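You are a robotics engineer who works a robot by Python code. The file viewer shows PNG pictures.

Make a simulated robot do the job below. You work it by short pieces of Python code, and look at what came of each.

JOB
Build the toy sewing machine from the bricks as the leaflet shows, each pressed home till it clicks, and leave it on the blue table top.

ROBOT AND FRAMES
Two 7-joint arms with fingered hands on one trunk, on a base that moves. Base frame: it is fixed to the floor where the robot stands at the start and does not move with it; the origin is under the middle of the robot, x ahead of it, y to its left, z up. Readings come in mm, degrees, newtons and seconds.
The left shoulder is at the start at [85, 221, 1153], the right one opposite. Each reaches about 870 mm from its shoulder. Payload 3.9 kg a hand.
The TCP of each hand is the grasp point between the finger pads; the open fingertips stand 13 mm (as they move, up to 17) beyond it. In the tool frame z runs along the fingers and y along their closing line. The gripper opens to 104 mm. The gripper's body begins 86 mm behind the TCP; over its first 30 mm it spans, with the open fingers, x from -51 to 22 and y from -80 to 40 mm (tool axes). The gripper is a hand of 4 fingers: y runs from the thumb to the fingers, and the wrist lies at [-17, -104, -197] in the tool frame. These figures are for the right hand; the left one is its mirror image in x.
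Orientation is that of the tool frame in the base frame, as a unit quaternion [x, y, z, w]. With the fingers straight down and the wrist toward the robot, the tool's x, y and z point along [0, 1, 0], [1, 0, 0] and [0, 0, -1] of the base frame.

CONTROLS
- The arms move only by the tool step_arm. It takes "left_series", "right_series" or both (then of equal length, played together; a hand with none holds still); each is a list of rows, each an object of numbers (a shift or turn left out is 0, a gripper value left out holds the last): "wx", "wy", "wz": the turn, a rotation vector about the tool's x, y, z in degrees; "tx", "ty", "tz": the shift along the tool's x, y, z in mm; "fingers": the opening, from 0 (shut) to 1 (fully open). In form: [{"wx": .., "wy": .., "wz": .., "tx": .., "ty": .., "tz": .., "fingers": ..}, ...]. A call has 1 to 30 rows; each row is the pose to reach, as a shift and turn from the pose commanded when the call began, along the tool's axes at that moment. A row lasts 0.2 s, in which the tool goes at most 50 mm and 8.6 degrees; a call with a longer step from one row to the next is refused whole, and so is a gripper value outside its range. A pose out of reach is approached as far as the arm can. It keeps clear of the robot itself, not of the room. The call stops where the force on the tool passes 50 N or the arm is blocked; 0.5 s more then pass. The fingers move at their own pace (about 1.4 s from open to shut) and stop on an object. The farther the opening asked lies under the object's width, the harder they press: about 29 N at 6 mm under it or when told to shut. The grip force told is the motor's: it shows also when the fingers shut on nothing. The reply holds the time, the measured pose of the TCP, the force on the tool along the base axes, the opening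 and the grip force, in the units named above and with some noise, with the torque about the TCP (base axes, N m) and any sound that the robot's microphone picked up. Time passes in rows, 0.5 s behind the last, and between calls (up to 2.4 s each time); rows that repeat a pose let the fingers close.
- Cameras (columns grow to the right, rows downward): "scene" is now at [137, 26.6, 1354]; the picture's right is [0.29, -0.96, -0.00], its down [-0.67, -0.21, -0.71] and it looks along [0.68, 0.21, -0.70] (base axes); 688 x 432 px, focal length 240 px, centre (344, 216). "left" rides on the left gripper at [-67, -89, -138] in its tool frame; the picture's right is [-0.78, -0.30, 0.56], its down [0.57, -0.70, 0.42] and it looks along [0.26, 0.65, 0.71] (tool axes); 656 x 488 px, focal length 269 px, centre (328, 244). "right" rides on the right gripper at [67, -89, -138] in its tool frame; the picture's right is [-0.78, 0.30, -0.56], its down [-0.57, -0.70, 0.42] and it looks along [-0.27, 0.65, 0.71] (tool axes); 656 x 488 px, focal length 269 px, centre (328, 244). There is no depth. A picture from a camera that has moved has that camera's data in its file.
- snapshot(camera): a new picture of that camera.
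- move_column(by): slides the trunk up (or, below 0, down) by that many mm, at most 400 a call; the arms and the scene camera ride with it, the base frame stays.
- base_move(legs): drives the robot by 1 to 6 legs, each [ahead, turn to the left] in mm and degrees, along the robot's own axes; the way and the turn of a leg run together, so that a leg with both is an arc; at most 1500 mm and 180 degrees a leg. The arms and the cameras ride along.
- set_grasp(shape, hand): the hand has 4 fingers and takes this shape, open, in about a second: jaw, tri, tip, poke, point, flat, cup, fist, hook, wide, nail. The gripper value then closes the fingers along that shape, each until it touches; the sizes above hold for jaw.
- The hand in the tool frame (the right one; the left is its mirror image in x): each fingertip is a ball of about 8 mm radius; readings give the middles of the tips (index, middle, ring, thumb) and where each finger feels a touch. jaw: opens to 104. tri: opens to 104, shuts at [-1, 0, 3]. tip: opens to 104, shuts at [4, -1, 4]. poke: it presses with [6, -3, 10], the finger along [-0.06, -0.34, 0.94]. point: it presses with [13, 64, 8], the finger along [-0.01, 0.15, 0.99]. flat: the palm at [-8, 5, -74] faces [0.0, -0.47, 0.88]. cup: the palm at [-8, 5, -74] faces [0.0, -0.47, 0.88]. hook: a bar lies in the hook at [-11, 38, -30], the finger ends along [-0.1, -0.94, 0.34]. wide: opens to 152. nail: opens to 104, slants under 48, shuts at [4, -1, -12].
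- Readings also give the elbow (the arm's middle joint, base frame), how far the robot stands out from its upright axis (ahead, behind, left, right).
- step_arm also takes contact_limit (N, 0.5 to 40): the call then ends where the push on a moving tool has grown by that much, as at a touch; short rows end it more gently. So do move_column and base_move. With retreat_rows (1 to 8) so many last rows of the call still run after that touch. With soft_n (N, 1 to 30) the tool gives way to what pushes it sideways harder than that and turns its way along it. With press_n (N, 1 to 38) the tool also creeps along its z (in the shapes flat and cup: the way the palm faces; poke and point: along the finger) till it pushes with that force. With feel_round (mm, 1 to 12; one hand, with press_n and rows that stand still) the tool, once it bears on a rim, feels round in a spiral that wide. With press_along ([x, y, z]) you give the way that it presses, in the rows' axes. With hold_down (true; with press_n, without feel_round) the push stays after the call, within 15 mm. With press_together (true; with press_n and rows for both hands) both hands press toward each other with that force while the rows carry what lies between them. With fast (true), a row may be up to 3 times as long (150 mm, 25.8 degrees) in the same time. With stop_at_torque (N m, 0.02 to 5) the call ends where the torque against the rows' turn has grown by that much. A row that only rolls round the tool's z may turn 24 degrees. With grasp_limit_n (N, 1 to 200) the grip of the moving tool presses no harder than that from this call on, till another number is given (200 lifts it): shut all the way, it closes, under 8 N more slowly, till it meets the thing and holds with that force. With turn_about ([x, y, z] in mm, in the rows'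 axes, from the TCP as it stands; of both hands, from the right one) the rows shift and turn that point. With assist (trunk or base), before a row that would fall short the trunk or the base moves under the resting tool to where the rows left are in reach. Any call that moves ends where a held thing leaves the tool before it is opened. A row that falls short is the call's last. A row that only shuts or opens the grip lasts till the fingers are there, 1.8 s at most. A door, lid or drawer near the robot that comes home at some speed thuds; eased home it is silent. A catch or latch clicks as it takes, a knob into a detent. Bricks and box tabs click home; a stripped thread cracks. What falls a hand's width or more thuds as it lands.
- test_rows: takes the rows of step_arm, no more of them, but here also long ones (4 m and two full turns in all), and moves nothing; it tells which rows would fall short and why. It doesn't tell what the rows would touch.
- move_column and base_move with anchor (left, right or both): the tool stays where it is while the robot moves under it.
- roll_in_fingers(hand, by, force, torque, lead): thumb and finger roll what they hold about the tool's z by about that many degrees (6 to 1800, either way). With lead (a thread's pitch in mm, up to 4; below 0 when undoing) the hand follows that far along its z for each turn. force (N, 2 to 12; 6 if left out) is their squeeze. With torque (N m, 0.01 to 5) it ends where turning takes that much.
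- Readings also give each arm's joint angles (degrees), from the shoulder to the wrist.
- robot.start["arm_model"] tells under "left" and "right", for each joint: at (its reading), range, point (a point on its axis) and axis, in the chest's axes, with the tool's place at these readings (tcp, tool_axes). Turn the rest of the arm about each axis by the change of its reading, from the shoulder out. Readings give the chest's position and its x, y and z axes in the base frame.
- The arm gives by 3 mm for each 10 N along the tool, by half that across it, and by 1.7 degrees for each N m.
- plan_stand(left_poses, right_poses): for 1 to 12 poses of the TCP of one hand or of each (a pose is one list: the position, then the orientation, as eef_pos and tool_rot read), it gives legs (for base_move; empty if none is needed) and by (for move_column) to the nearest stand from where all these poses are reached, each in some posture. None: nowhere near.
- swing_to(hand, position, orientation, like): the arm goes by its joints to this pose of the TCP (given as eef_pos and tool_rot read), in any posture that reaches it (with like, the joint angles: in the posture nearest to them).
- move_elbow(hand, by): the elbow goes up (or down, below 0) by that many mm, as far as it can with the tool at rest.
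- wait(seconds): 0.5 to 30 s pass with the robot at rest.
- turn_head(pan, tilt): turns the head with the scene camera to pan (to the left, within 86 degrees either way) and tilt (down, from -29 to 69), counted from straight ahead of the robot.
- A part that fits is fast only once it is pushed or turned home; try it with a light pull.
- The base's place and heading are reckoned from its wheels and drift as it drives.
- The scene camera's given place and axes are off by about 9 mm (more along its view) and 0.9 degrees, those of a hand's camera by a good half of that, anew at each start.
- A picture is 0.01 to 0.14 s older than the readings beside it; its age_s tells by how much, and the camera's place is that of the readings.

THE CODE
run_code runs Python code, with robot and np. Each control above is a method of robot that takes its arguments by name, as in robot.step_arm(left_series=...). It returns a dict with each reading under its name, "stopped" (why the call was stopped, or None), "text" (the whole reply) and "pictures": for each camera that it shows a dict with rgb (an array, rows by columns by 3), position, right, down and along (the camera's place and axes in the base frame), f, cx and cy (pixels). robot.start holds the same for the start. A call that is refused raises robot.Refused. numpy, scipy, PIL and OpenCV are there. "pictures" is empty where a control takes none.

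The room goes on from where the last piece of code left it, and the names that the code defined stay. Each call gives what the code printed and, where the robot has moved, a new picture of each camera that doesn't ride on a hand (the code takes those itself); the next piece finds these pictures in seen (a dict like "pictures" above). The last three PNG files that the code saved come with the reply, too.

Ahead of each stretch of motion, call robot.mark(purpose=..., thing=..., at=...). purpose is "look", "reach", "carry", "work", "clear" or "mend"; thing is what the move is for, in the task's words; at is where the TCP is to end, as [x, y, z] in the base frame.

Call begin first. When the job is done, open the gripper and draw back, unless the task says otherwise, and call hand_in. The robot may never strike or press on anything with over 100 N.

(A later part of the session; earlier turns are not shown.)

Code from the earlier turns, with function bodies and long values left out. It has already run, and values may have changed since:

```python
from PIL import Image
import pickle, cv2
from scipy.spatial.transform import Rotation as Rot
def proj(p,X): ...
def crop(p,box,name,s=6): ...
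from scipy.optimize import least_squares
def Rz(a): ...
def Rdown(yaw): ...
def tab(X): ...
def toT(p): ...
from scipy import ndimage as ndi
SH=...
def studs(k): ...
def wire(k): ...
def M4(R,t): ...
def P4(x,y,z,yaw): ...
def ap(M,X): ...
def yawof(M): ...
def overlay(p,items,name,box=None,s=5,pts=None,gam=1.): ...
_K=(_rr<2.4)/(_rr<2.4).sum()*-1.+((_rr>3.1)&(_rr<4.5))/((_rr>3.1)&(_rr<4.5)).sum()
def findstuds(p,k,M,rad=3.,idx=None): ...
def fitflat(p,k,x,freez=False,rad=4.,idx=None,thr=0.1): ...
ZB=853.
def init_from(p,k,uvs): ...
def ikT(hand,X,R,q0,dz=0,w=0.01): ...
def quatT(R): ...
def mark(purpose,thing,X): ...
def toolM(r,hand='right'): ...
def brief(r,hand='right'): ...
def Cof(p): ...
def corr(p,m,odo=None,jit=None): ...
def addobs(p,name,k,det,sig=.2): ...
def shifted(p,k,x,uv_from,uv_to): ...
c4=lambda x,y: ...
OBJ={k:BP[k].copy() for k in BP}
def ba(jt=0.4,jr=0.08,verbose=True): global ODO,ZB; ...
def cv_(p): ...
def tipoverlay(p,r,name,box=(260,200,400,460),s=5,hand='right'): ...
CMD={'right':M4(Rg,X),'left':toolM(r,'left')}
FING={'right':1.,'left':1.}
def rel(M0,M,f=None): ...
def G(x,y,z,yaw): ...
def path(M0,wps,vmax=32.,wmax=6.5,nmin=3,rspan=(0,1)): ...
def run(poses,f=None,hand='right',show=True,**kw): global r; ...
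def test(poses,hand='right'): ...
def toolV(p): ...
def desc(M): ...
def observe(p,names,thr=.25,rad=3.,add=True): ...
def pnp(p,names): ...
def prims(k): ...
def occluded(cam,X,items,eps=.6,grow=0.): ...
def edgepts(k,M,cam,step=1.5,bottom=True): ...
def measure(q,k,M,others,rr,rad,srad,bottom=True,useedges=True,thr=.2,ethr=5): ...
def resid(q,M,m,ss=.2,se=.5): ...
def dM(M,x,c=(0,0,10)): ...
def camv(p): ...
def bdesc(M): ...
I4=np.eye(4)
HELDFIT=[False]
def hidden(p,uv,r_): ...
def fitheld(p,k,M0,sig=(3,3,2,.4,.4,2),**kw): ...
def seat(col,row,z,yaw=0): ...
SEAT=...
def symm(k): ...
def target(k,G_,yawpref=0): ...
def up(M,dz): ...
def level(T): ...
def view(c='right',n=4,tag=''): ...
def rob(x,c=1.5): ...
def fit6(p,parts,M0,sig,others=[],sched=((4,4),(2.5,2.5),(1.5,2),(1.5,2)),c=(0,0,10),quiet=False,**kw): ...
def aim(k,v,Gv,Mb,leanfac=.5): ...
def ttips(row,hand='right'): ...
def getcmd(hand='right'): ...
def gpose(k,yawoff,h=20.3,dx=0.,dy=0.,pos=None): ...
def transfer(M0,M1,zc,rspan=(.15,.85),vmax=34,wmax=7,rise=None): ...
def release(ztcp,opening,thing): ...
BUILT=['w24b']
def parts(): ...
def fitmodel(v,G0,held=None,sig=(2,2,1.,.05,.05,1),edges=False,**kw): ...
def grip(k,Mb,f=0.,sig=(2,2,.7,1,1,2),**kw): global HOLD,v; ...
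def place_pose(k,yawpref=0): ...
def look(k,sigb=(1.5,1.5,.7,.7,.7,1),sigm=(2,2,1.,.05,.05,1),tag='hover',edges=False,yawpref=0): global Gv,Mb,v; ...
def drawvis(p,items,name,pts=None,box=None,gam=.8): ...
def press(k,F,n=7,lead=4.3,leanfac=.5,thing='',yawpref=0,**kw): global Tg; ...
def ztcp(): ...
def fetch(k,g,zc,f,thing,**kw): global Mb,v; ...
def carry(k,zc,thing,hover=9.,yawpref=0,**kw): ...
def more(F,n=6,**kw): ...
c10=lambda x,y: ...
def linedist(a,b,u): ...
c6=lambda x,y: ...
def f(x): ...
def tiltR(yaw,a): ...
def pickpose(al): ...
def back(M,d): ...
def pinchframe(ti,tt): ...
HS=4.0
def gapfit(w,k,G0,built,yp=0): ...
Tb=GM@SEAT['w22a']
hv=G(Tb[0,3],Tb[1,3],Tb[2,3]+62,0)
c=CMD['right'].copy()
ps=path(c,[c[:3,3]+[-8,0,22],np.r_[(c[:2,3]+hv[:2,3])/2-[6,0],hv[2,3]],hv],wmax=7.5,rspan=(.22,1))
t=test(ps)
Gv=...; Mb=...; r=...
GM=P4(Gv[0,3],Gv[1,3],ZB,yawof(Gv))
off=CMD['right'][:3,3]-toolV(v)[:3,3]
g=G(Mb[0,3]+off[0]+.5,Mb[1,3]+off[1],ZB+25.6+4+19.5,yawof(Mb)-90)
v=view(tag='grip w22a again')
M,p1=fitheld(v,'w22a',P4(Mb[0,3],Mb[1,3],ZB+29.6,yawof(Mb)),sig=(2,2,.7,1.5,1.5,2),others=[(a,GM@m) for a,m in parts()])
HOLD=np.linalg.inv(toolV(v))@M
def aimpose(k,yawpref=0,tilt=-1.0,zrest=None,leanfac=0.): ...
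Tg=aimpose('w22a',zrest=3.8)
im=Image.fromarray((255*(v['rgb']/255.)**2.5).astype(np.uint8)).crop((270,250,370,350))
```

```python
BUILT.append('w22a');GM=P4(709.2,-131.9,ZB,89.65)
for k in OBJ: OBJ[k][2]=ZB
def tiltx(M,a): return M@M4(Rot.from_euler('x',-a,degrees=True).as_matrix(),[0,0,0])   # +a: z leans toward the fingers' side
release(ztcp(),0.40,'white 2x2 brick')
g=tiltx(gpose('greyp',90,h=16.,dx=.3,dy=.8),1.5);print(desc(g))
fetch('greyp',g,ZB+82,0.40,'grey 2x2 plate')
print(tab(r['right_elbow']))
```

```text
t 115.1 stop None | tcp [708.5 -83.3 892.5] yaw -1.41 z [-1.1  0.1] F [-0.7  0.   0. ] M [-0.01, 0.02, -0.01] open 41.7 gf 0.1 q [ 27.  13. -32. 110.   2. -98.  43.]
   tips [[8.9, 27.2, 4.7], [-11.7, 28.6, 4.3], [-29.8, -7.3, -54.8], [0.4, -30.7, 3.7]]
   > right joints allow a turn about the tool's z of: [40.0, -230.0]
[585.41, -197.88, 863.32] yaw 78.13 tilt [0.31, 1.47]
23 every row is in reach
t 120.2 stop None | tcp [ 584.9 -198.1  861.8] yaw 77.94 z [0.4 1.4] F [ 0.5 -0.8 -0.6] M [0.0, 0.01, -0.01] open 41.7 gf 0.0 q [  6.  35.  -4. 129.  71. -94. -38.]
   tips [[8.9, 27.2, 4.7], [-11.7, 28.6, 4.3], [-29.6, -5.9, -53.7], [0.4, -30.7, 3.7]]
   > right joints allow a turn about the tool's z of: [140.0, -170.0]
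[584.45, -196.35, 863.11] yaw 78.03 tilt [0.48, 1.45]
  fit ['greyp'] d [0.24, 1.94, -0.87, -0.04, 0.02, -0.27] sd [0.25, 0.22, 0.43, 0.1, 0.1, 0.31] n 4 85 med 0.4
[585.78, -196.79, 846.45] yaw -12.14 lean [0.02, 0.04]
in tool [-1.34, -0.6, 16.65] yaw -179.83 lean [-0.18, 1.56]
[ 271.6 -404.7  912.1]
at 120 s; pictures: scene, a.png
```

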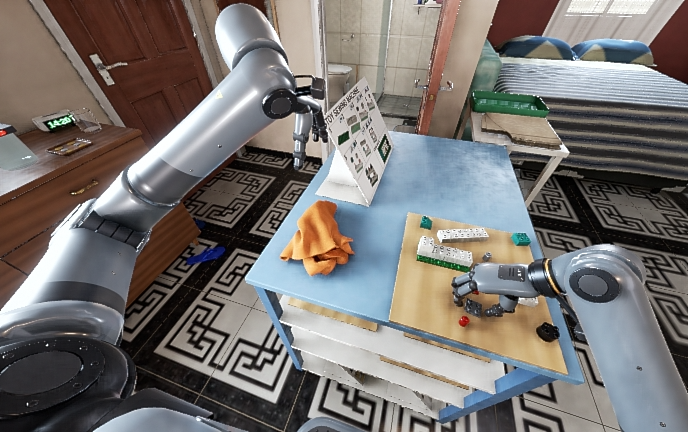

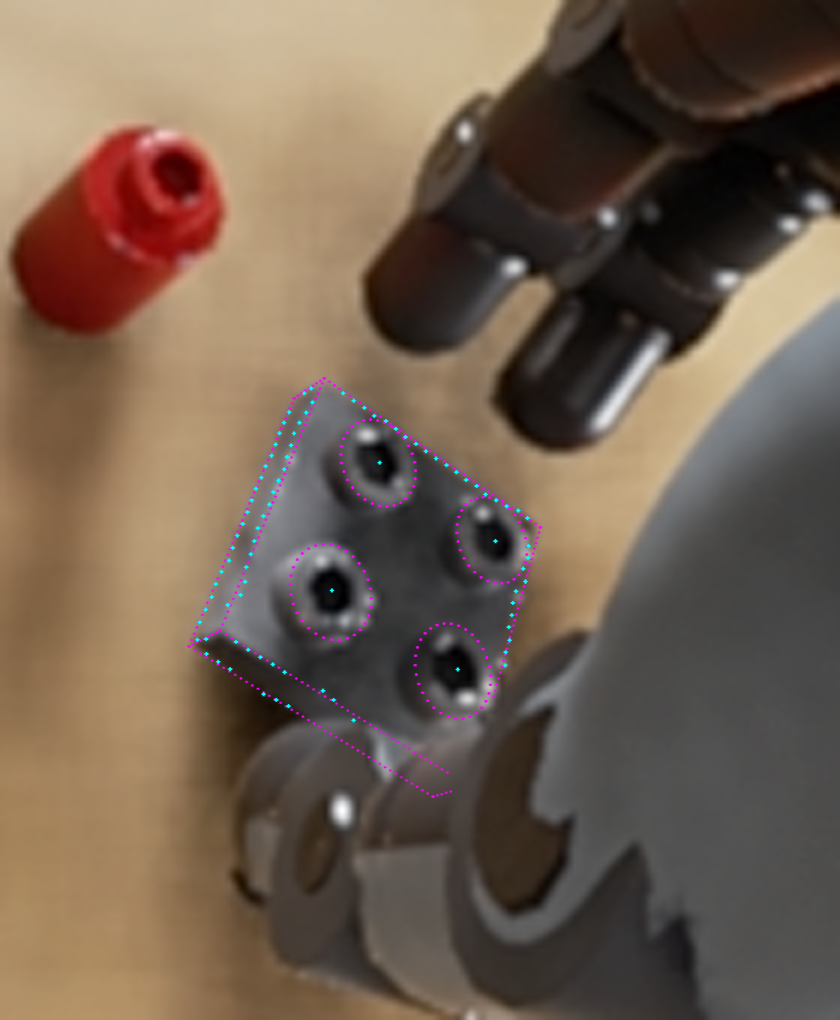

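```python
c=CMD['right'].copy()
run([c]*4,press_n=3)
run([CMD['right']]*4,0.,press_n=3,grasp_limit_n=8)
CMD['right']=getcmd();print(desc(CMD['right']))
v=view(tag='grip greyp');print(desc(toolV(v)))
M,p1=fitheld(v,'greyp',Mb,sig=(2,2,1,2,2,3));HOLD=np.linalg.inv(toolV(v))@M;print(bdesc(M),'in tool',bdesc(HOLD))
print('tips in plate',ap(np.linalg.inv(HOLD),np.array(r['right_fingertips'])[[0,1,3]]))
drawvis(v,[('greyp',M)],'a.png',p1,box=(260,215,400,385))
```

```text
t 121.1 stop None | tcp [ 584.9 -196.8  861.7] yaw 77.95 z [0.5 1.3] F [ 0.8 -0.8  3.5] M [-0.17, 0.03, 0.0] open 41.8 gf 0.1 q [  6.  35.  -5. 128.  70. -94. -38.]
   tips [[8.9, 27.2, 4.7], [-11.7, 28.6, 4.3], [-29.6, -5.9, -53.7], [0.4, -30.7, 3.7]]
   > right_touch: [-, -, -, [4.6, -34.3, 12.7]]
   > right joints allow a turn about the tool's z of: [140.0, -170.0]
t 122.9 stop None | tcp [ 585.2 -196.9  862.8] yaw 77.94 z [0.4 1.6] F [-0.  -1.5  4. ] M [-0.01, 0.02, 0.0] open 20.7 gf 4.5 q [  6.  35.  -4. 128.  70. -94. -38.]
   tips [[7.5, 16.2, 4.1], [-11.0, 14.7, 4.1], [-30.3, -6.9, -58.1], [0.5, -24.0, 3.3]]
   > right_touch: [[7.6, 11.9, 7.5], [-11.6, 11.1, 9.3], -, [0.7, -19.8, 8.3]]
   > right joints allow a turn about the tool's z of: [140.0, -170.0]
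[584.98, -197.69, 861.17] yaw 78.13 tilt [0.3, 1.46]
[584.55, -196.91, 862.71] yaw 78.02 tilt [0.57, 1.43]
  fit ['greyp'] d [-1.01, -2.5, -0.12, -2.28, -1.98, -4.41] sd [0.37, 0.32, 0.66, 0.69, 0.69, 0.34] n 3 65 med 0.63
[585.1, -199.71, 846.34] yaw -16.51 lean [-1.87, 2.39] in tool [-1.05, -3.05, 16.3] yaw -175.54 lean [2.06, 3.46]
tips in plate [[ -9.5  17.8  13.6]
 [  9.   17.8  12.9]
 [  0.6 -21.7  11.8]]
at 123 s; pictures: scene, a.png
```

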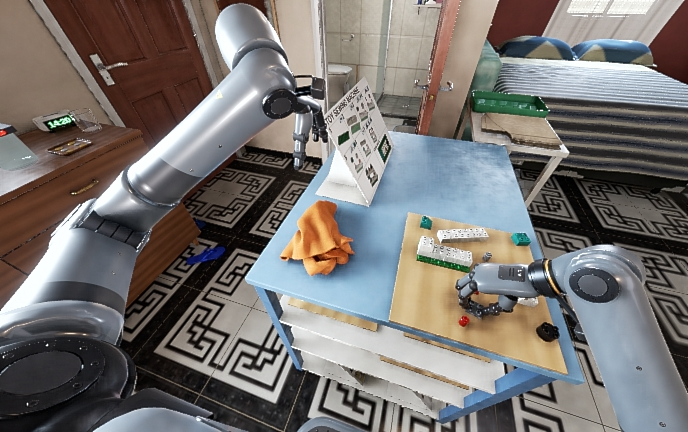

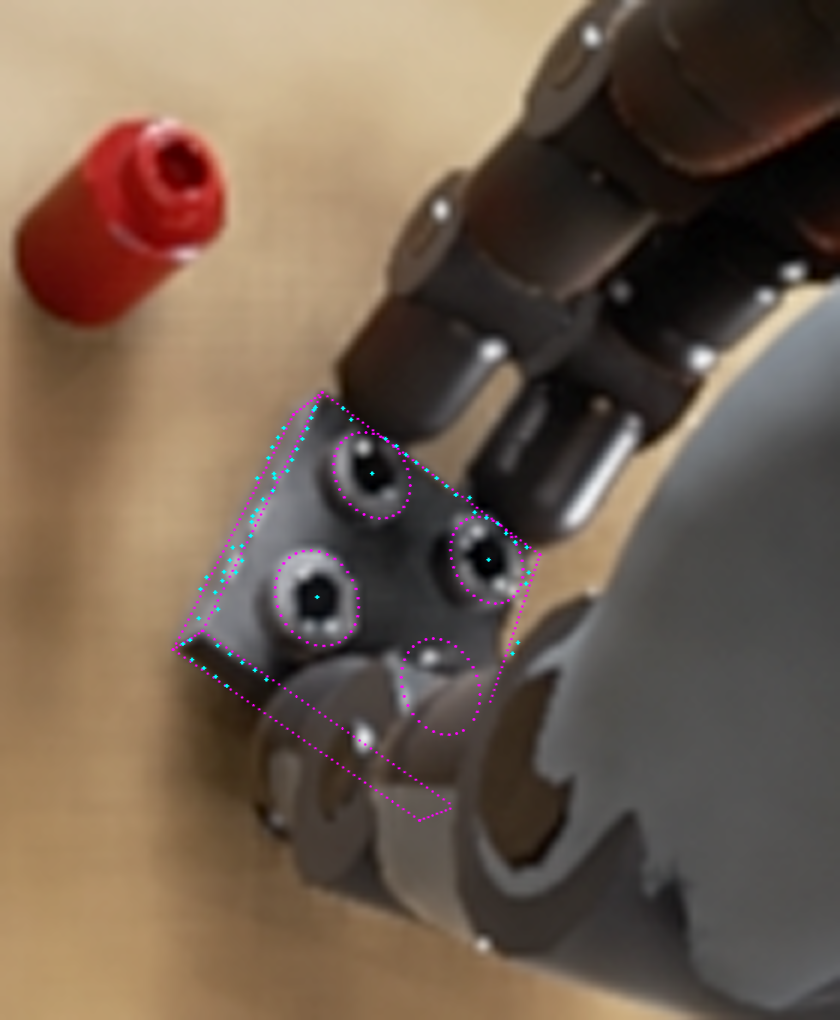

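```python
OBJ['greyp']=np.array([585.3,-199.6,ZB,-16.3])
c=CMD['right'].copy()
mark('reach','grey 2x2 plate',c[:3,3])
run([up(c,3),up(c,9),up(c,14)],[0.4,0.4,0.4])
r=robot.set_grasp(shape='nail',hand='right');brief(r);FING['right']=1.
g=gpose('greyp',90-11,h=24)
run(path(CMD['right'],[g],nmin=5),0.41)
v=view(tag='nail greyp');print(desc(toolV(v)),'|',desc(CMD['right']))
Mb,p1=fitheld(v,'greyp',P4(*OBJ['greyp']),sig=(2,2,.7,.1,.1,2));print(bdesc(Mb))
print('tips in plate',ap(np.linalg.inv(Mb)@toolV(v),np.array(r['right_fingertips'])[[0,3]]))
drawvis(v,[('greyp',Mb)],'a.png',p1,box=(260,215,400,385))
```

```text
t 124.0 stop None | tcp [ 585.4 -197.2  873.9] yaw 77.94 z [0.4 1.6] F [-0.3 -0.9 -0.4] M [0.02, 0.02, -0.02] open 39.0 gf 0.1 q [  6.  35.  -4. 129.  72. -95. -36.]
   tips [[9.0, 28.1, 3.8], [-11.4, 28.0, 4.1], [-30.2, -7.0, -55.4], [0.0, -30.1, 2.9]]
   > right joints allow a turn about the tool's z of: [130.0, -170.0]
t 124.9 stop None | tcp [ 585.4 -197.3  873.9] yaw 77.94 z [0.4 1.6] F [-1.7  0.4  0.9] M [-0.0, -0.01, -0.01] open 89.7 gf 0.0 q [  6.  35.  -4. 129.  72. -95. -36.]
   tips [[11.8, 56.3, 3.7], [-11.4, -4.4, -41.5], [-30.4, -7.3, -53.9], [-0.3, -60.0, 1.0]]
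t 126.4 stop None | tcp [ 584.4 -199.7  870.8] yaw 62.69 z [-0.1  0.3] F [ 0.3  0.1 -0.1] M [-0.01, -0.02, -0.02] open 43.5 gf 0.1 q [  2.  34.  -5. 134.  60. -91. -24.]
   tips [[10.3, 29.2, -12.5], [-10.9, -3.3, -45.8], [-30.4, -7.3, -53.9], [0.4, -28.6, -12.7]]
   > right joints allow a turn about the tool's z of: [120.0, -190.0]
[585.11, -199.2, 871.18] yaw 62.73 tilt [0.2, 0.28] | [585.3, -199.6, 871.32] yaw 62.70 tilt [-0.0, -0.0]
  fit ['greyp'] d [0.21, 0.35, -0.65, -0.03, 0.01, 0.71] sd [0.29, 0.15, 0.46, 0.1, 0.1, 0.31] n 4 84 med 0.36
[585.51, -199.25, 846.67] yaw -15.59 lean [0.01, 0.03]
tips in plate [[ -4.6  30.5  37.2]
 [ -6.6 -28.1  37. ]]
at 126 s; pictures: scene, a.png
```

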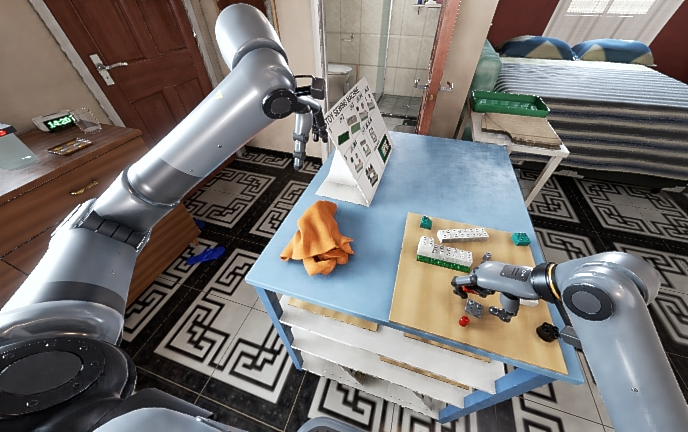

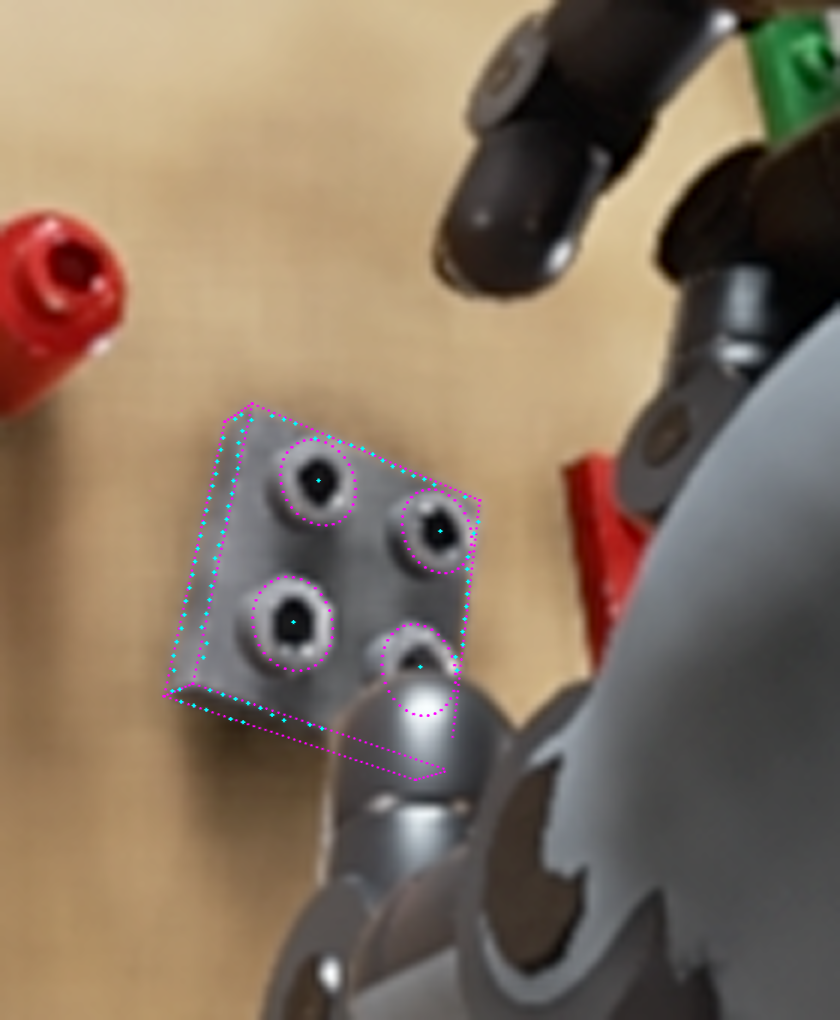

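```python
PFN=pinchframe([9.4,23.5,-12.5],[0.2,-23,-12.5])
def pinchpose(k,yawoff,h,PF,d=(0,0)):
    b=OBJ[k];return G(b[0]+d[0],b[1]+d[1],ZB+h,b[3]+yawoff)@np.linalg.inv(PF)
OBJ['greyp']=np.array([585.7,-199.6,ZB,-15.8])
g=pinchpose('greyp',90,14.5,PFN);print(desc(g))
mark('reach','grey 2x2 plate',g[:3,3])
run(path(CMD['right'],[np.r_[g[:2,3],g[2,3]+10],g],vmax=9))
run([CMD['right']]*4,press_n=3)
run([CMD['right']]*4,0.,press_n=3,grasp_limit_n=7)
CMD['right']=getcmd();print(desc(CMD['right']))
v=view(tag='grip greyp');print(desc(toolV(v)))
M,p1=fitheld(v,'greyp',P4(*OBJ['greyp']),sig=(2,2,1.5,3,3,3));HOLD=np.linalg.inv(toolV(v))@M;print(bdesc(M),'in tool',bdesc(HOLD))
print('tips in plate',ap(np.linalg.inv(HOLD),np.array(r['right_fingertips'])[[0,3]]))
drawvis(v,[('greyp',M)],'a.png',p1,box=(270,215,410,385))
```

```text
[589.86, -202.0, 849.32] yaw 63.01 tilt [0.0, 0.0]
t 127.6 stop None | tcp [ 591.3 -201.8  848.8] yaw 62.69 z [-0.2  0.2] F [ 0.5  0.5 -0.3] M [0.01, 0.02, -0.03] open 43.2 gf 0.0 q [  1.  34.  -6. 131.  59. -88. -26.]
   tips [[10.4, 28.1, -12.2], [-10.9, -3.3, -45.8], [-30.4, -7.3, -53.9], [-0.1, -30.2, -13.3]]
   > right joints allow a turn about the tool's z of: [130.0, -190.0]
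t 128.7 stop None | tcp [ 590.6 -201.7  844.1] yaw 62.69 z [-0.1  0.1] F [ 0.5  0.2 -0.2] M [-0.02, 0.03, -0.04] open 43.3 gf 0.0 q [  1.  34.  -7. 131.  59. -87. -27.]
   tips [[10.4, 28.1, -12.2], [-10.9, -3.3, -45.8], [-30.4, -7.3, -53.9], [-0.1, -30.2, -13.3]]
   > right_touch: [-, -, -, [6.9, -25.1, -4.2]]
   > right joints allow a turn about the tool's z of: [130.0, -190.0]
t 130.9 stop None | tcp [ 589.9 -203.1  841.7] yaw 62.8 z [0.1 0.2] F [-0.4 -1.7  3.3] M [-0.05, 0.04, -0.01] open 27.2 gf 7.2 q [  1.  34.  -7. 131.  59. -87. -27.]
   tips [[9.1, 19.6, -12.8], [-10.6, -3.3, -56.1], [-30.1, -6.0, -64.7], [0.2, -23.4, -12.9]]
   > right_touch: [[5.5, 15.1, -7.8], -, -, [2.2, -16.7, -9.2]]
   > right joints allow a turn about the tool's z of: [130.0, -190.0]
[590.51, -202.58, 841.86] yaw 63.02 tilt [-0.0, 0.01]
[589.31, -202.36, 841.93] yaw 62.66 tilt [0.07, 0.24]
  fit ['greyp'] d [2.3, 0.77, -3.25, -1.0, 10.93, 0.59] sd [0.62, 0.33, 0.91, 0.83, 0.73, 0.48] n 1 60 med 0.52
[586.1, -199.01, 844.25] yaw -15.56 lean [10.86, 1.05] in tool [4.39, 1.51, -2.31] yaw 168.26 lean [-9.12, 6.16]
tips in plate [[ -2.8  17.9  11.5]
 [ -2.8 -25.9   8.4]]
at 131 s; pictures: scene, a.png
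```

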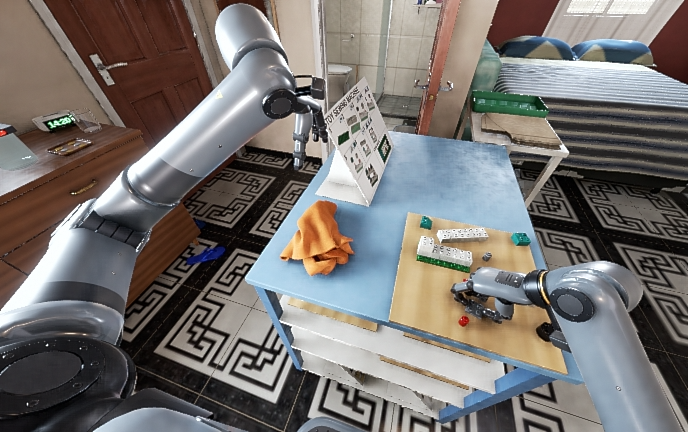

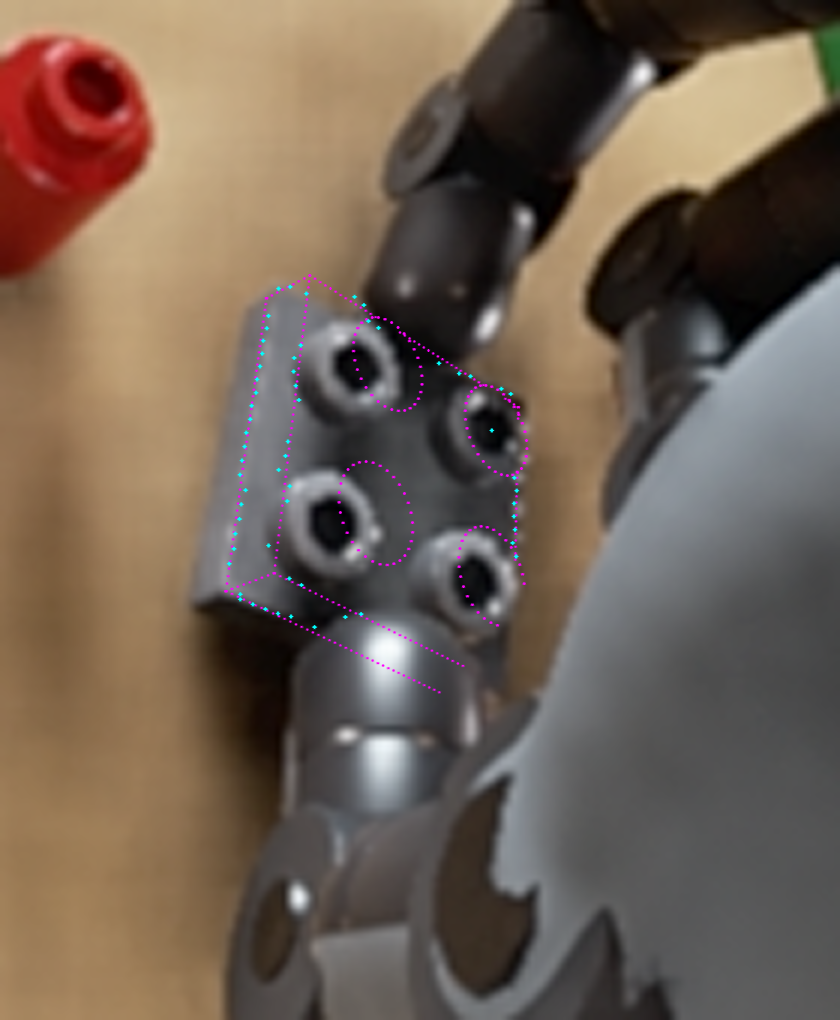

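```python
def coarse(p,k,M,rng_=8,yaws=(-6,-3,0,3,6)):
    q=cv_(p);g=np.log(p['rgb'].astype(np.float32).max(2)+25);S_=studs(k)
    e=np.abs(S_[:,:2]).max()+rng_+8;a=np.arange(-e,e+.01,.25);GX,GY=np.meshgrid(a,a)
    uv=proj(q,ap(M,np.stack([GX,GY,0*GX+S_[0,2]],-1))).astype(np.float32)
    f=cv2.filter2D(cv2.remap(g,uv[...,0]-.5,uv[...,1]-.5,cv2.INTER_CUBIC,borderMode=cv2.BORDER_REPLICATE),-1,_K.astype(np.float32))
    d=np.arange(-rng_,rng_+.01,.25);DX,DY=np.meshgrid(d,d);bst=(-9,)
    for y in yaws:
        sc=sum(np.minimum(.8,ndi.map_coordinates(f,[(s[1]+DY+e)*4,(s[0]+DX+e)*4],order=1)) for s in S_@Rz(y).T);j=np.unravel_index(sc.argmax(),sc.shape)
        if sc[j]>bst[0]:bst=(sc[j],DX[j],DY[j],y)
    return M@P4(bst[1],bst[2],0,bst[3])
M0=coarse(v,'greyp',P4(*OBJ['greyp']));print(bdesc(M0))
M,p1=fitheld(v,'greyp',M0,sig=(2,2,1,1.5,1.5,3),sched=((2,2.5),(1.5,2),(1.5,2)));HOLD=np.linalg.inv(toolV(v))@M;print(bdesc(M),'in tool',bdesc(HOLD))
print('tips in plate',ap(np.linalg.inv(HOLD),np.array(r['right_fingertips'])[[0,3]]),'touch',ap(np.linalg.inv(HOLD),[[5.5,15.1,-7.8],[2.2,-16.7,-9.2]]))
drawvis(v,[('greyp',M)],'a.png',p1,box=(270,215,410,385))
```

```text
[581.96, -200.88, 847.32] yaw -18.80 lean [0.0, 0.0]
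  fit ['greyp'] d [1.56, 0.63, -1.6, -1.12, 1.18, 2.91] sd [0.34, 0.18, 0.47, 0.49, 0.53, 0.32] n 4 74 med 0.5
[583.32, -200.46, 845.72] yaw -15.90 lean [1.15, 1.15] in tool [6.19, -1.04, -3.8] yaw 168.56 lean [-0.45, 1.79]
tips in plate [[  1.1  20.5   9.6]
 [  1.3 -23.4   8.4]] touch [[  3.8  15.6   4.5]
 [  0.7 -16.3   4.9]]
at 131 s; pictures: a.png
```

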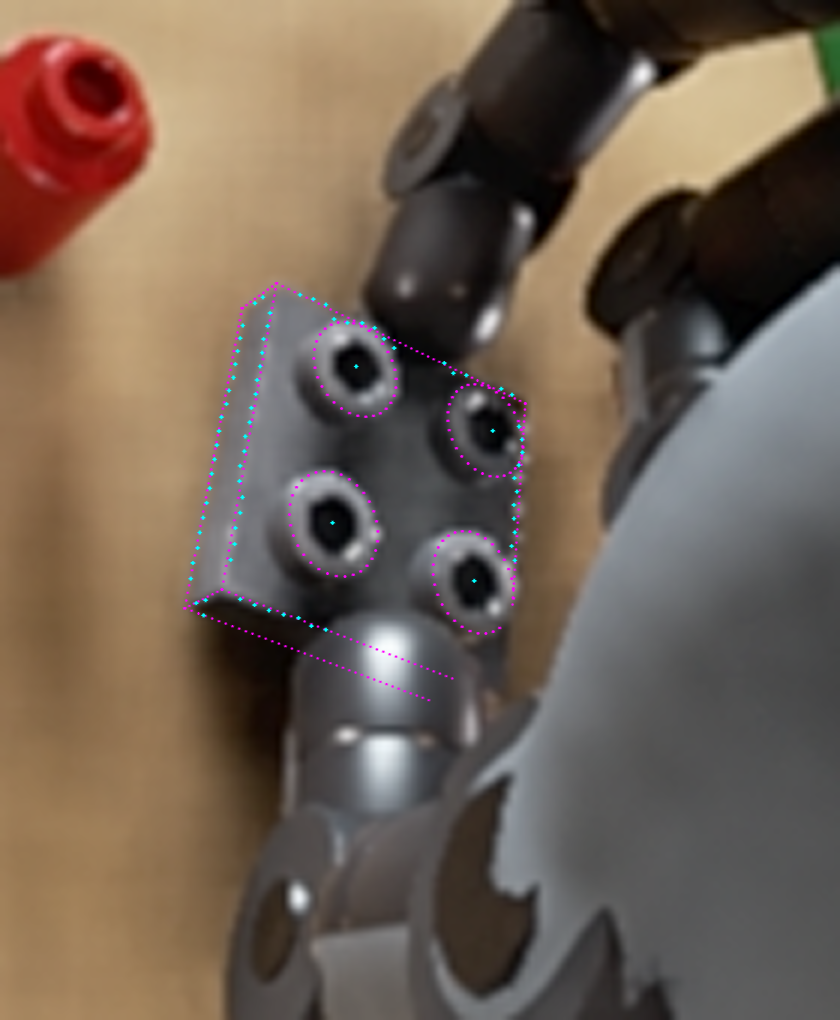

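```python
_measure=measure
def measure(q,k,M,others,rr,rad,srad,**kw):
    m=_measure(q,k,M,others,rr,rad,srad,**kw)
    if len(m['V']):
        g=q['rgb'].astype(np.float32).mean(2);a=m['V']+1.2*m['N']-.5;b=m['V']-1.2*m['N']-.5
        ga=ndi.map_coordinates(g,[a[:,1],a[:,0]],order=1);gb=ndi.map_coordinates(g,[b[:,1],b[:,0]],order=1)
        m['B']=-np.tanh(2*np.log((ga+10)/(gb+10)))
    else: m['B']=np.zeros(0)
    return m
def fit6(p,parts,M0,sig,others=[],sched=((4,4),(2.5,2.5),(1.5,2),(1.5,2)),c=(0,0,10),quiet=False,ss=.25,**kw):
    q=camv(p);x=np.r_[np.zeros(6),.3];sig=np.array(sig,float)
    def rs(M,m,b): return np.r_[((proj(q,ap(M,m['S']))-m['U'])/ss).ravel(),(((proj(q,ap(M,m['X']))-m['V'])*m['N']).sum(1)+b*m['B'])/.8]
    for it,(rad,srad) in enumerate(sched):
        M=dM(M0,x[:6],c);al=[(k,M@m) for k,m in parts]
        ms=[measure(q,k,M@m,others+al[:i]+al[i+1:],p['r'],rad,srad,**kw) for i,(k,m) in enumerate(parts)]
        f=lambda y:np.concatenate([rob(rs(dM(M0,y[:6],c)@m,me,y[6]),6 if it==0 else 1.5) for (k,m),me in zip(parts,ms)]+[y[:6]/sig,[(y[6]-.3)/.2]])
        s=least_squares(f,x);x=s.x
    sd=np.sqrt(np.diag(np.linalg.pinv(s.jac.T@s.jac)))
    if not quiet: print('  fit',[k for k,m in parts][:3],'d',np.round(x,2).tolist(),'sd',np.round(sd[:6],2).tolist(),'n',sum(len(m['S']) for m in ms),sum(len(m['X']) for m in ms),'med',np.median(np.abs(s.fun)).round(2))
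    return dM(M0,x[:6],c),np.vstack([np.vstack([m['U'],m['V']]) for m in ms])
M,p1=fitheld(v,'greyp',M0,sig=(2,2,.4,.5,.5,3),sched=((2,2.5),(1.5,2),(1.5,2)));HOLD=np.linalg.inv(toolV(v))@M;print(bdesc(M),'in tool',bdesc(HOLD))
Tg=place_pose('greyp',-11);hv=up(Tg,9);print(desc(hv))
c=CMD['right'].copy();mark('carry','grey 2x2 plate',Tg[:3,3])
lift=[up(c,6),up(c,14),up(c,23)]
d=hv[:3,3]-c[:3,3]
ps=lift+path(lift[-1],[c[:3,3]+[d[0]*.12,d[1]*.12,42],np.r_[c[:2,3]+d[:2]*.8,hv[2,3]+14],hv],wmax=7,rspan=(0.05,.9));t=test(ps+[Tg]);print([p[:3,3].round().astype(int).tolist() for p in ps])
if 'every row' in t:
    run(ps);look('greyp',sigb=(2,2,.6,4,4,3),yawpref=-11)
```

```text
fit ['greyp'] d [1.0, 0.33, -0.77, -0.68, 0.64, 2.69, 0.42] sd [0.23, 0.14, 0.32, 0.37, 0.37, 0.32] n 4 74 med 0.49
[582.85, -200.67, 846.55] yaw -16.11 lean [0.62, 0.69] in tool [6.51, -1.44, -4.62] yaw 168.77 lean [-0.19, 1.14]
[709.1, -186.6, 877.35] yaw -11.58 tilt [0.0, 0.0]
every row is in reach
right fingertips at the last pose, as now bent (base frame): [[752.0, 41.0, 880.0], [731.0, 19.0, 924.0], [730.0, 0.0, 932.0], [710.0, 28.0, 881.0]]
[[591, -203, 848], [591, -203, 856], [591, -203, 865], [592, -202, 868], [594, -202, 872], [598, -202, 878], [602, -201, 883], [608, -200, 885], [615, -199, 886], [624, -198, 888], [634, -197, 889], [645, -195, 890], [656, -194, 890], [667, -192, 891], [677, -191, 891], [685, -190, 891], [692, -189, 890], [698, -188, 886], [703, -187, 882], [707, -187, 879], [709, -187, 877]]
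t 135.6 stop None | tcp [ 707.9 -186.6  878.3] yaw -11.59 z [ 0.1 -0.2] F [-0.1  0.2  0.2] M [-0.02, 0.01, -0.03] open 26.7 gf 6.7 q [ 19.  20. -24. 115.   2. -96.  44.]
   tips [[10.0, 18.6, -11.8], [-10.7, -1.5, -56.7], [-29.8, -5.4, -64.2], [0.2, -23.4, -12.9]]
   > right_touch: [[4.4, 13.9, -7.2], -, -, [2.2, -17.6, -7.4]]
   > right joints allow a turn about the tool's z of: [60.0, -240.0]
[709.29, -186.25, 877.73] yaw -11.66 tilt [0.15, -0.43] | [709.1, -186.6, 877.35] yaw -11.58 tilt [0.0, 0.0]
  fit ['greyp'] d [-0.77, 0.2, -1.55, 0.73, -3.18, -0.88, 0.22] sd [0.23, 0.24, 0.44, 0.69, 0.66, 0.34] n 4 82 med 0.32
  fit ['green', 'w24b', 'w24a'] d [0.22, -1.08, 0.19, 0.01, 0.01, -0.07, 0.3] sd [0.06, 0.04, 0.12, 0.05, 0.05, 0.06] n 20 0 med 0.46
model [709.41, -132.98, 847.51] yaw 89.58 lean [0.01, -0.01]
brick in seat frame [-1.77, -0.12, 7.66] yaw -0.87 lean [0.71, -2.26]
at 136 s; pictures: scene, a.png
```

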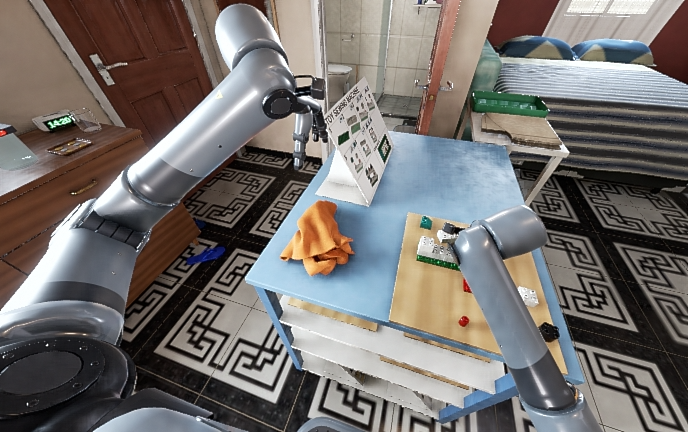

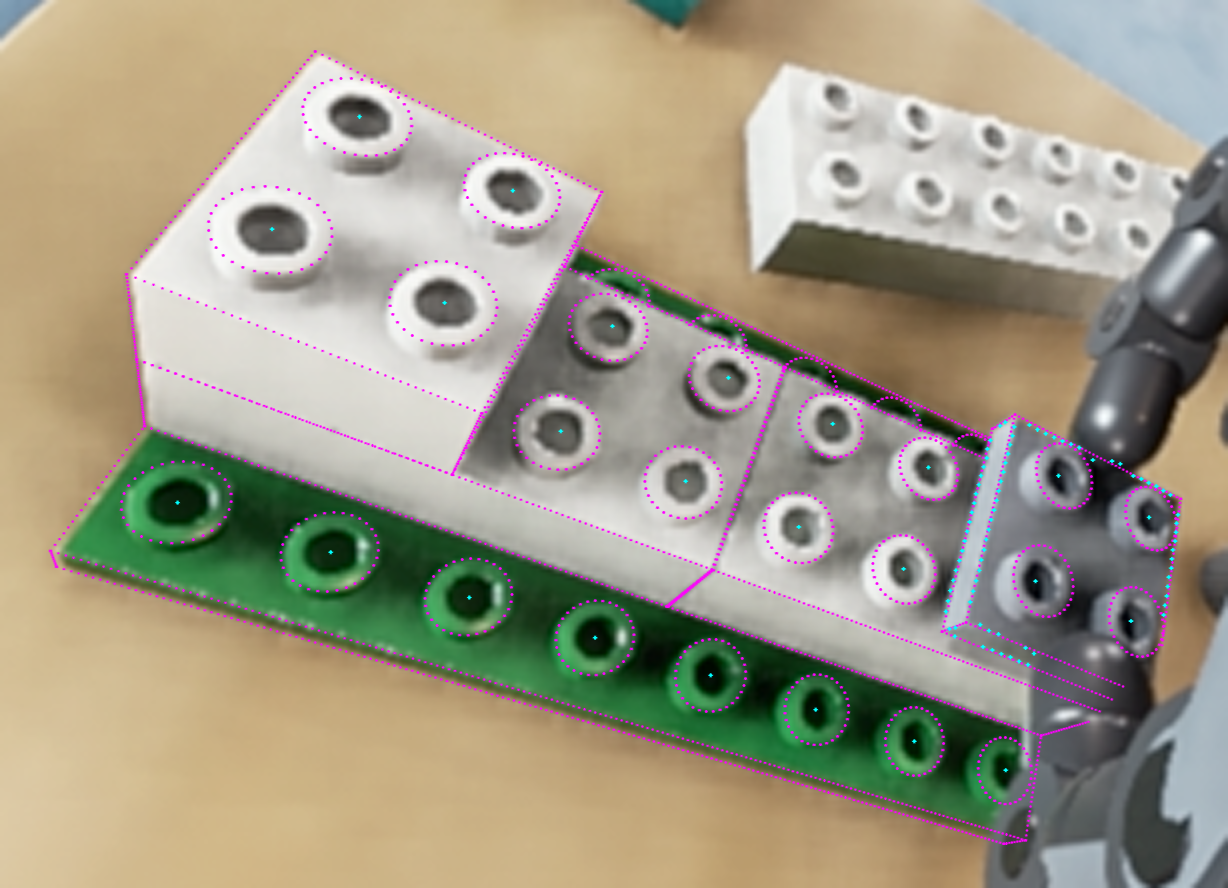

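```python
drawvis(v,[('greyp',Mb)],'b.png',box=(290,255,360,325))
HOLD=np.linalg.inv(toolV(v))@Mb
def seatit(k,F,thing,yawpref=0,tilt=-1.,leanfac=0.,n=7,lead=4.8,zrest=None,**kw):
    global Tg
    Tg=aimpose(k,yawpref,tilt,zrest,leanfac);print('aim',desc(Tg));mark('work',thing,Tg[:3,3])
    c=CMD['right'];mid=M4(Tg[:3,:3],np.r_[Tg[:2,3],max(Tg[2,3]+lead+1,(c[2,3]+Tg[2,3]+lead)/2)])
    run([mid,up(Tg,lead)],show=False)
    return more(F,n,**kw)
def gapnow(k):
    global v,Gv
    v=view(tag='pressed '+k);print(desc(toolV(v)))
    Gv,_=fit6(v,parts(),GM,(3,3,.7,.05,.05,1.5),others=[(k,GM@SEAT[k])],c=(0,0,6),useedges=False);print('model',bdesc(Gv))
    HELDFIT[0]=True;oth=[(a,Gv@m) for a,m in parts()]
    try:
        Mw,_=fit6(v,[(k,I4)],up(Gv@SEAT[k],1),(.05,.05,3,.05,.05,.05),others=oth,quiet=True);print('gap',round((np.linalg.inv(Gv@SEAT[k])@Mw)[2,3],2))
        Mw,p1=fit6(v,[(k,I4)],up(Gv@SEAT[k],1),(1,1,2,2,2,2),others=oth,quiet=True);print('free fit',bdesc(np.linalg.inv(Gv@SEAT[k])@Mw))
    finally: HELDFIT[0]=False
    c=proj(cv_(v),ap(Gv@SEAT[k],[0,0,5])).astype(int);box=(max(0,c[0]-60),c[1]-55,c[0]+55,min(488,c[1]+55))
    drawvis(v,[(k,Gv@SEAT[k])]+oth,'a.png',box=box);crop(v,box,'b.png',9)
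ok=seatit('greyp',16,'grey 2x2 plate',yawpref=-11,tilt=-.6,leanfac=.7)
gapnow('greyp')
```

```text
aim [709.19, -188.4, 869.75] yaw -10.72 tilt [-2.18, -0.51]
t 138.2 stop None | tcp [ 708.  -189.7  867.1] yaw -10.63 z [-1.9 -0.5] F [-0.4  0.8 15.8] M [0.08, 0.09, 0.0] open 28.5 gf 6.8 q [ 19.  20. -24. 114.   3. -96.  42.]
   tips [[8.8, 20.0, -12.9], [-10.7, -1.5, -56.7], [-29.8, -5.4, -64.2], [0.4, -21.9, -15.2]]
   > right_touch: [[7.8, 15.4, -13.4], -, -, [1.2, -15.8, -9.9]]
   > right joints allow a turn about the tool's z of: [60.0, -230.0]
cmd [708.87, -188.84, 860.24] yaw -10.75 tilt [-2.19, -0.53]
[708.39, -188.61, 868.61] yaw -10.72 tilt [-1.76, -0.45]
  fit ['green', 'w24b', 'w24a'] d [0.64, -1.95, 0.32, 0.02, 0.01, 0.08, 0.3] sd [0.06, 0.04, 0.12, 0.05, 0.05, 0.07] n 20 0 med 0.64
model [709.83, -133.85, 847.64] yaw 89.73 lean [0.01, -0.02]
gap 1.79
free fit [-1.37, -0.79, -0.04] yaw -0.14 lean [0.32, 3.25]
at 138 s; pictures: scene, a.png, b.png
```

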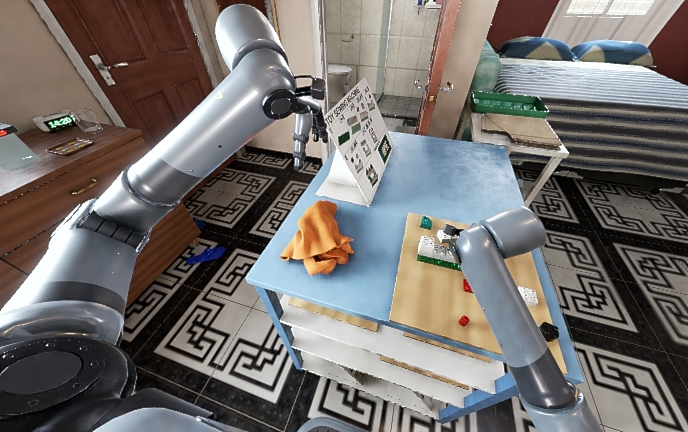

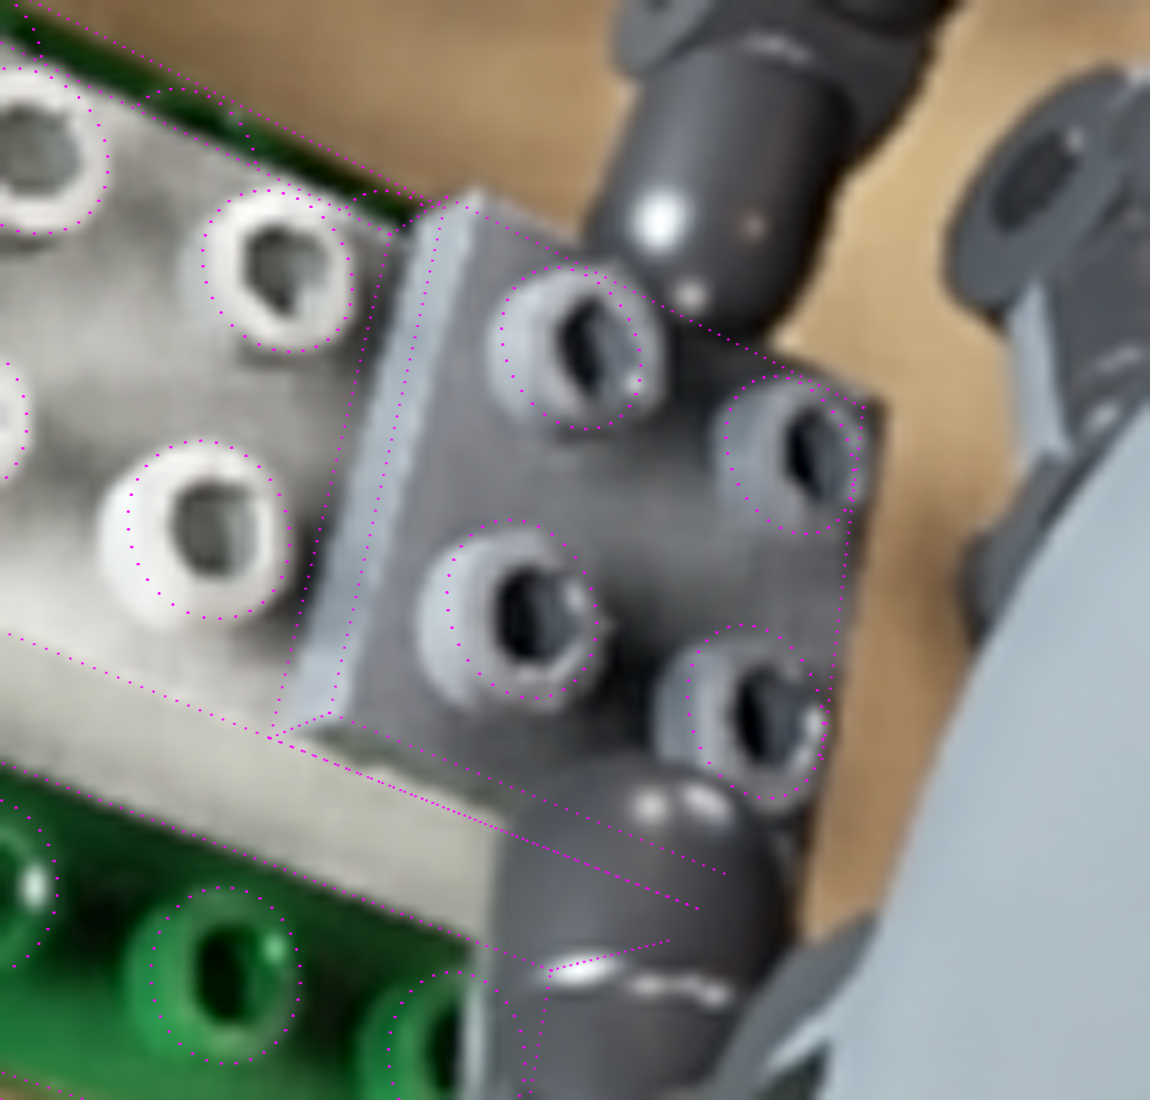

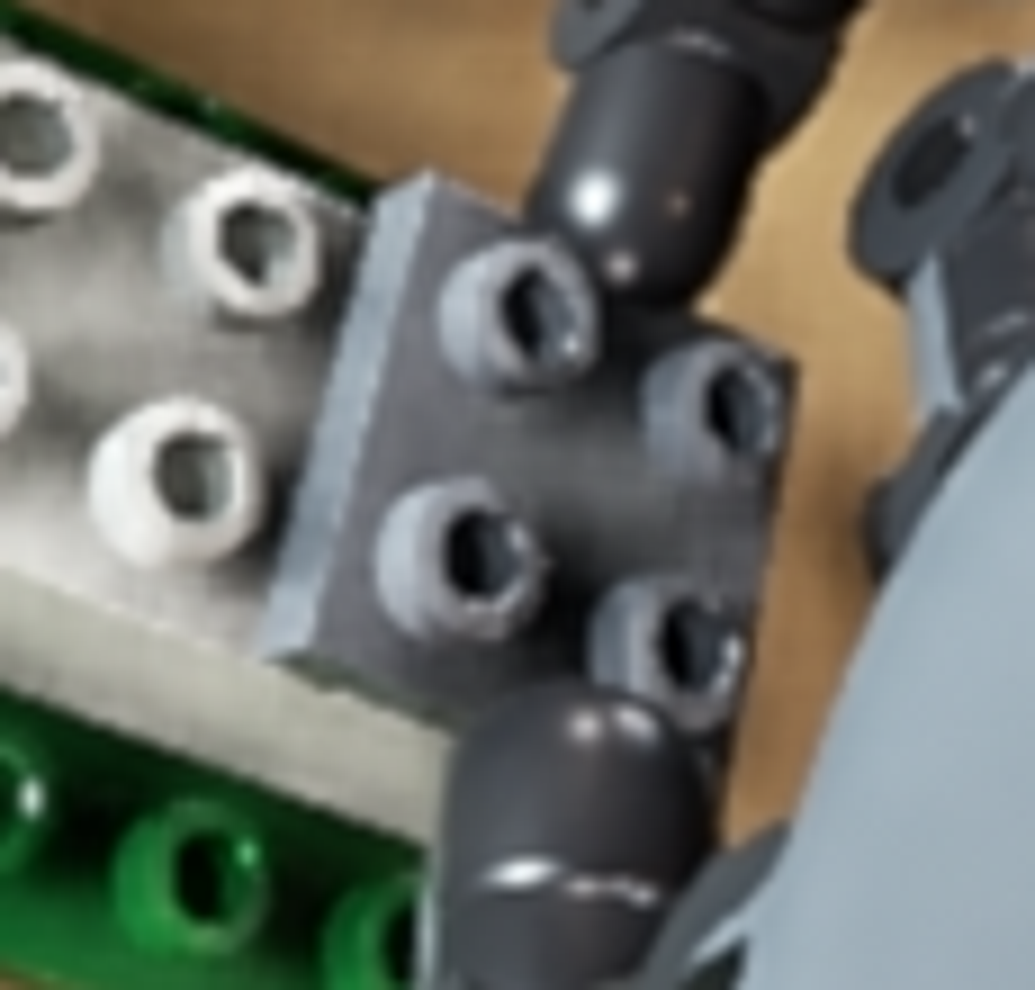

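```python
def toppress(k,F,PF,opening,thing,ballz,d=(0,0),n=7,extra=2.5,tilt=-.7,ztcp_now=None):
    """ease off, open, rise over the brick, shut and press on its studs"""
    Tt=Gv@SEAT[k];top=ZB+SEAT[k][2,3]+SH[k][2]+HS
    c=CMD['right'];z0=ztcp() if ztcp_now is None else ztcp_now
    yaw=np.degrees(np.arctan2(c[1,1],c[0,1]));R=Rot.from_euler('y',-tilt,degrees=True).as_matrix()@Rdown(yaw)
    off=c[:2,3]-toolV(v)[:2,3];off=np.clip(off,-1,1)
    h=M4(R,np.r_[Tt[:2,3]+d+off,top+9.5+extra]-R@np.r_[PF,ballz])
    a=up(c,z0-c[2,3]);mid=M4(a[:3,:3],np.r_[a[:2,3],(z0+h[2,3])/2+2])
    mark('work',thing,h[:3,3]-[0,0,3])
    run([up(c,(z0-c[2,3])/2),a,a,mid,h,h,h],[FING['right']]*2+[opening]*4+[0.],grasp_limit_n=200)
    return more(F,n)
ok=toppress('greyp',24,[4,-1],0.40,'grey 2x2 plate',-12.3,d=(1.5,0))
gapnow('greyp')
```

```text
t 142.5 stop None | tcp [ 712.1 -185.2  882.1] yaw -10.62 z [-0.8 -0.1] F [ 0.3 -0.6  0.7] M [-0.02, -0.01, 0.02] open 0.0 gf 26.4 q [ 20.  20. -23. 115.   3. -97.  42.]
   tips [[7.0, 2.8, -9.9], [-11.5, -4.8, -46.0], [-30.2, -7.3, -54.1], [-0.2, -7.7, -14.2]]
   > right joints allow a turn about the tool's z of: [60.0, -240.0]
t 144.4 stop None | tcp [ 713.7 -185.1  874. ] yaw -10.61 z [0.2 0.1] F [ 5.   0.1 23.2] M [0.14, 0.16, -0.08] open 0.0 gf 29.3 q [ 19.  20. -24. 114.   2. -94.  43.]
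   tips [[7.9, -2.1, -17.0], [-10.4, -4.1, -51.4], [-29.7, -7.6, -59.2], [-3.0, 0.7, -19.3]]
   > right_touch: [-, -, -, [-6.8, -20.5, -11.0]]
   > right joints allow a turn about the tool's z of: [60.0, -240.0]
   > heard: click
cmd [711.73, -185.63, 859.87] yaw -10.70 tilt [-0.67, 0.05]
[712.53, -185.01, 873.73] yaw -10.81 tilt [0.13, 0.1]
  fit ['green', 'w24b', 'w24a'] d [-0.59, 0.8, 0.6, 0.0, -0.0, -3.62, 0.3] sd [0.38, 0.2, 0.67, 0.05, 0.05, 0.5] n 2 0 med 0.42
model [708.61, -131.1, 847.92] yaw 86.03 lean [-0.0, -0.0]
gap -0.62
free fit [1.02, 0.69, -0.15] yaw -0.80 lean [-0.05, 0.5]
at 144 s; pictures: scene, a.png, b.png
```

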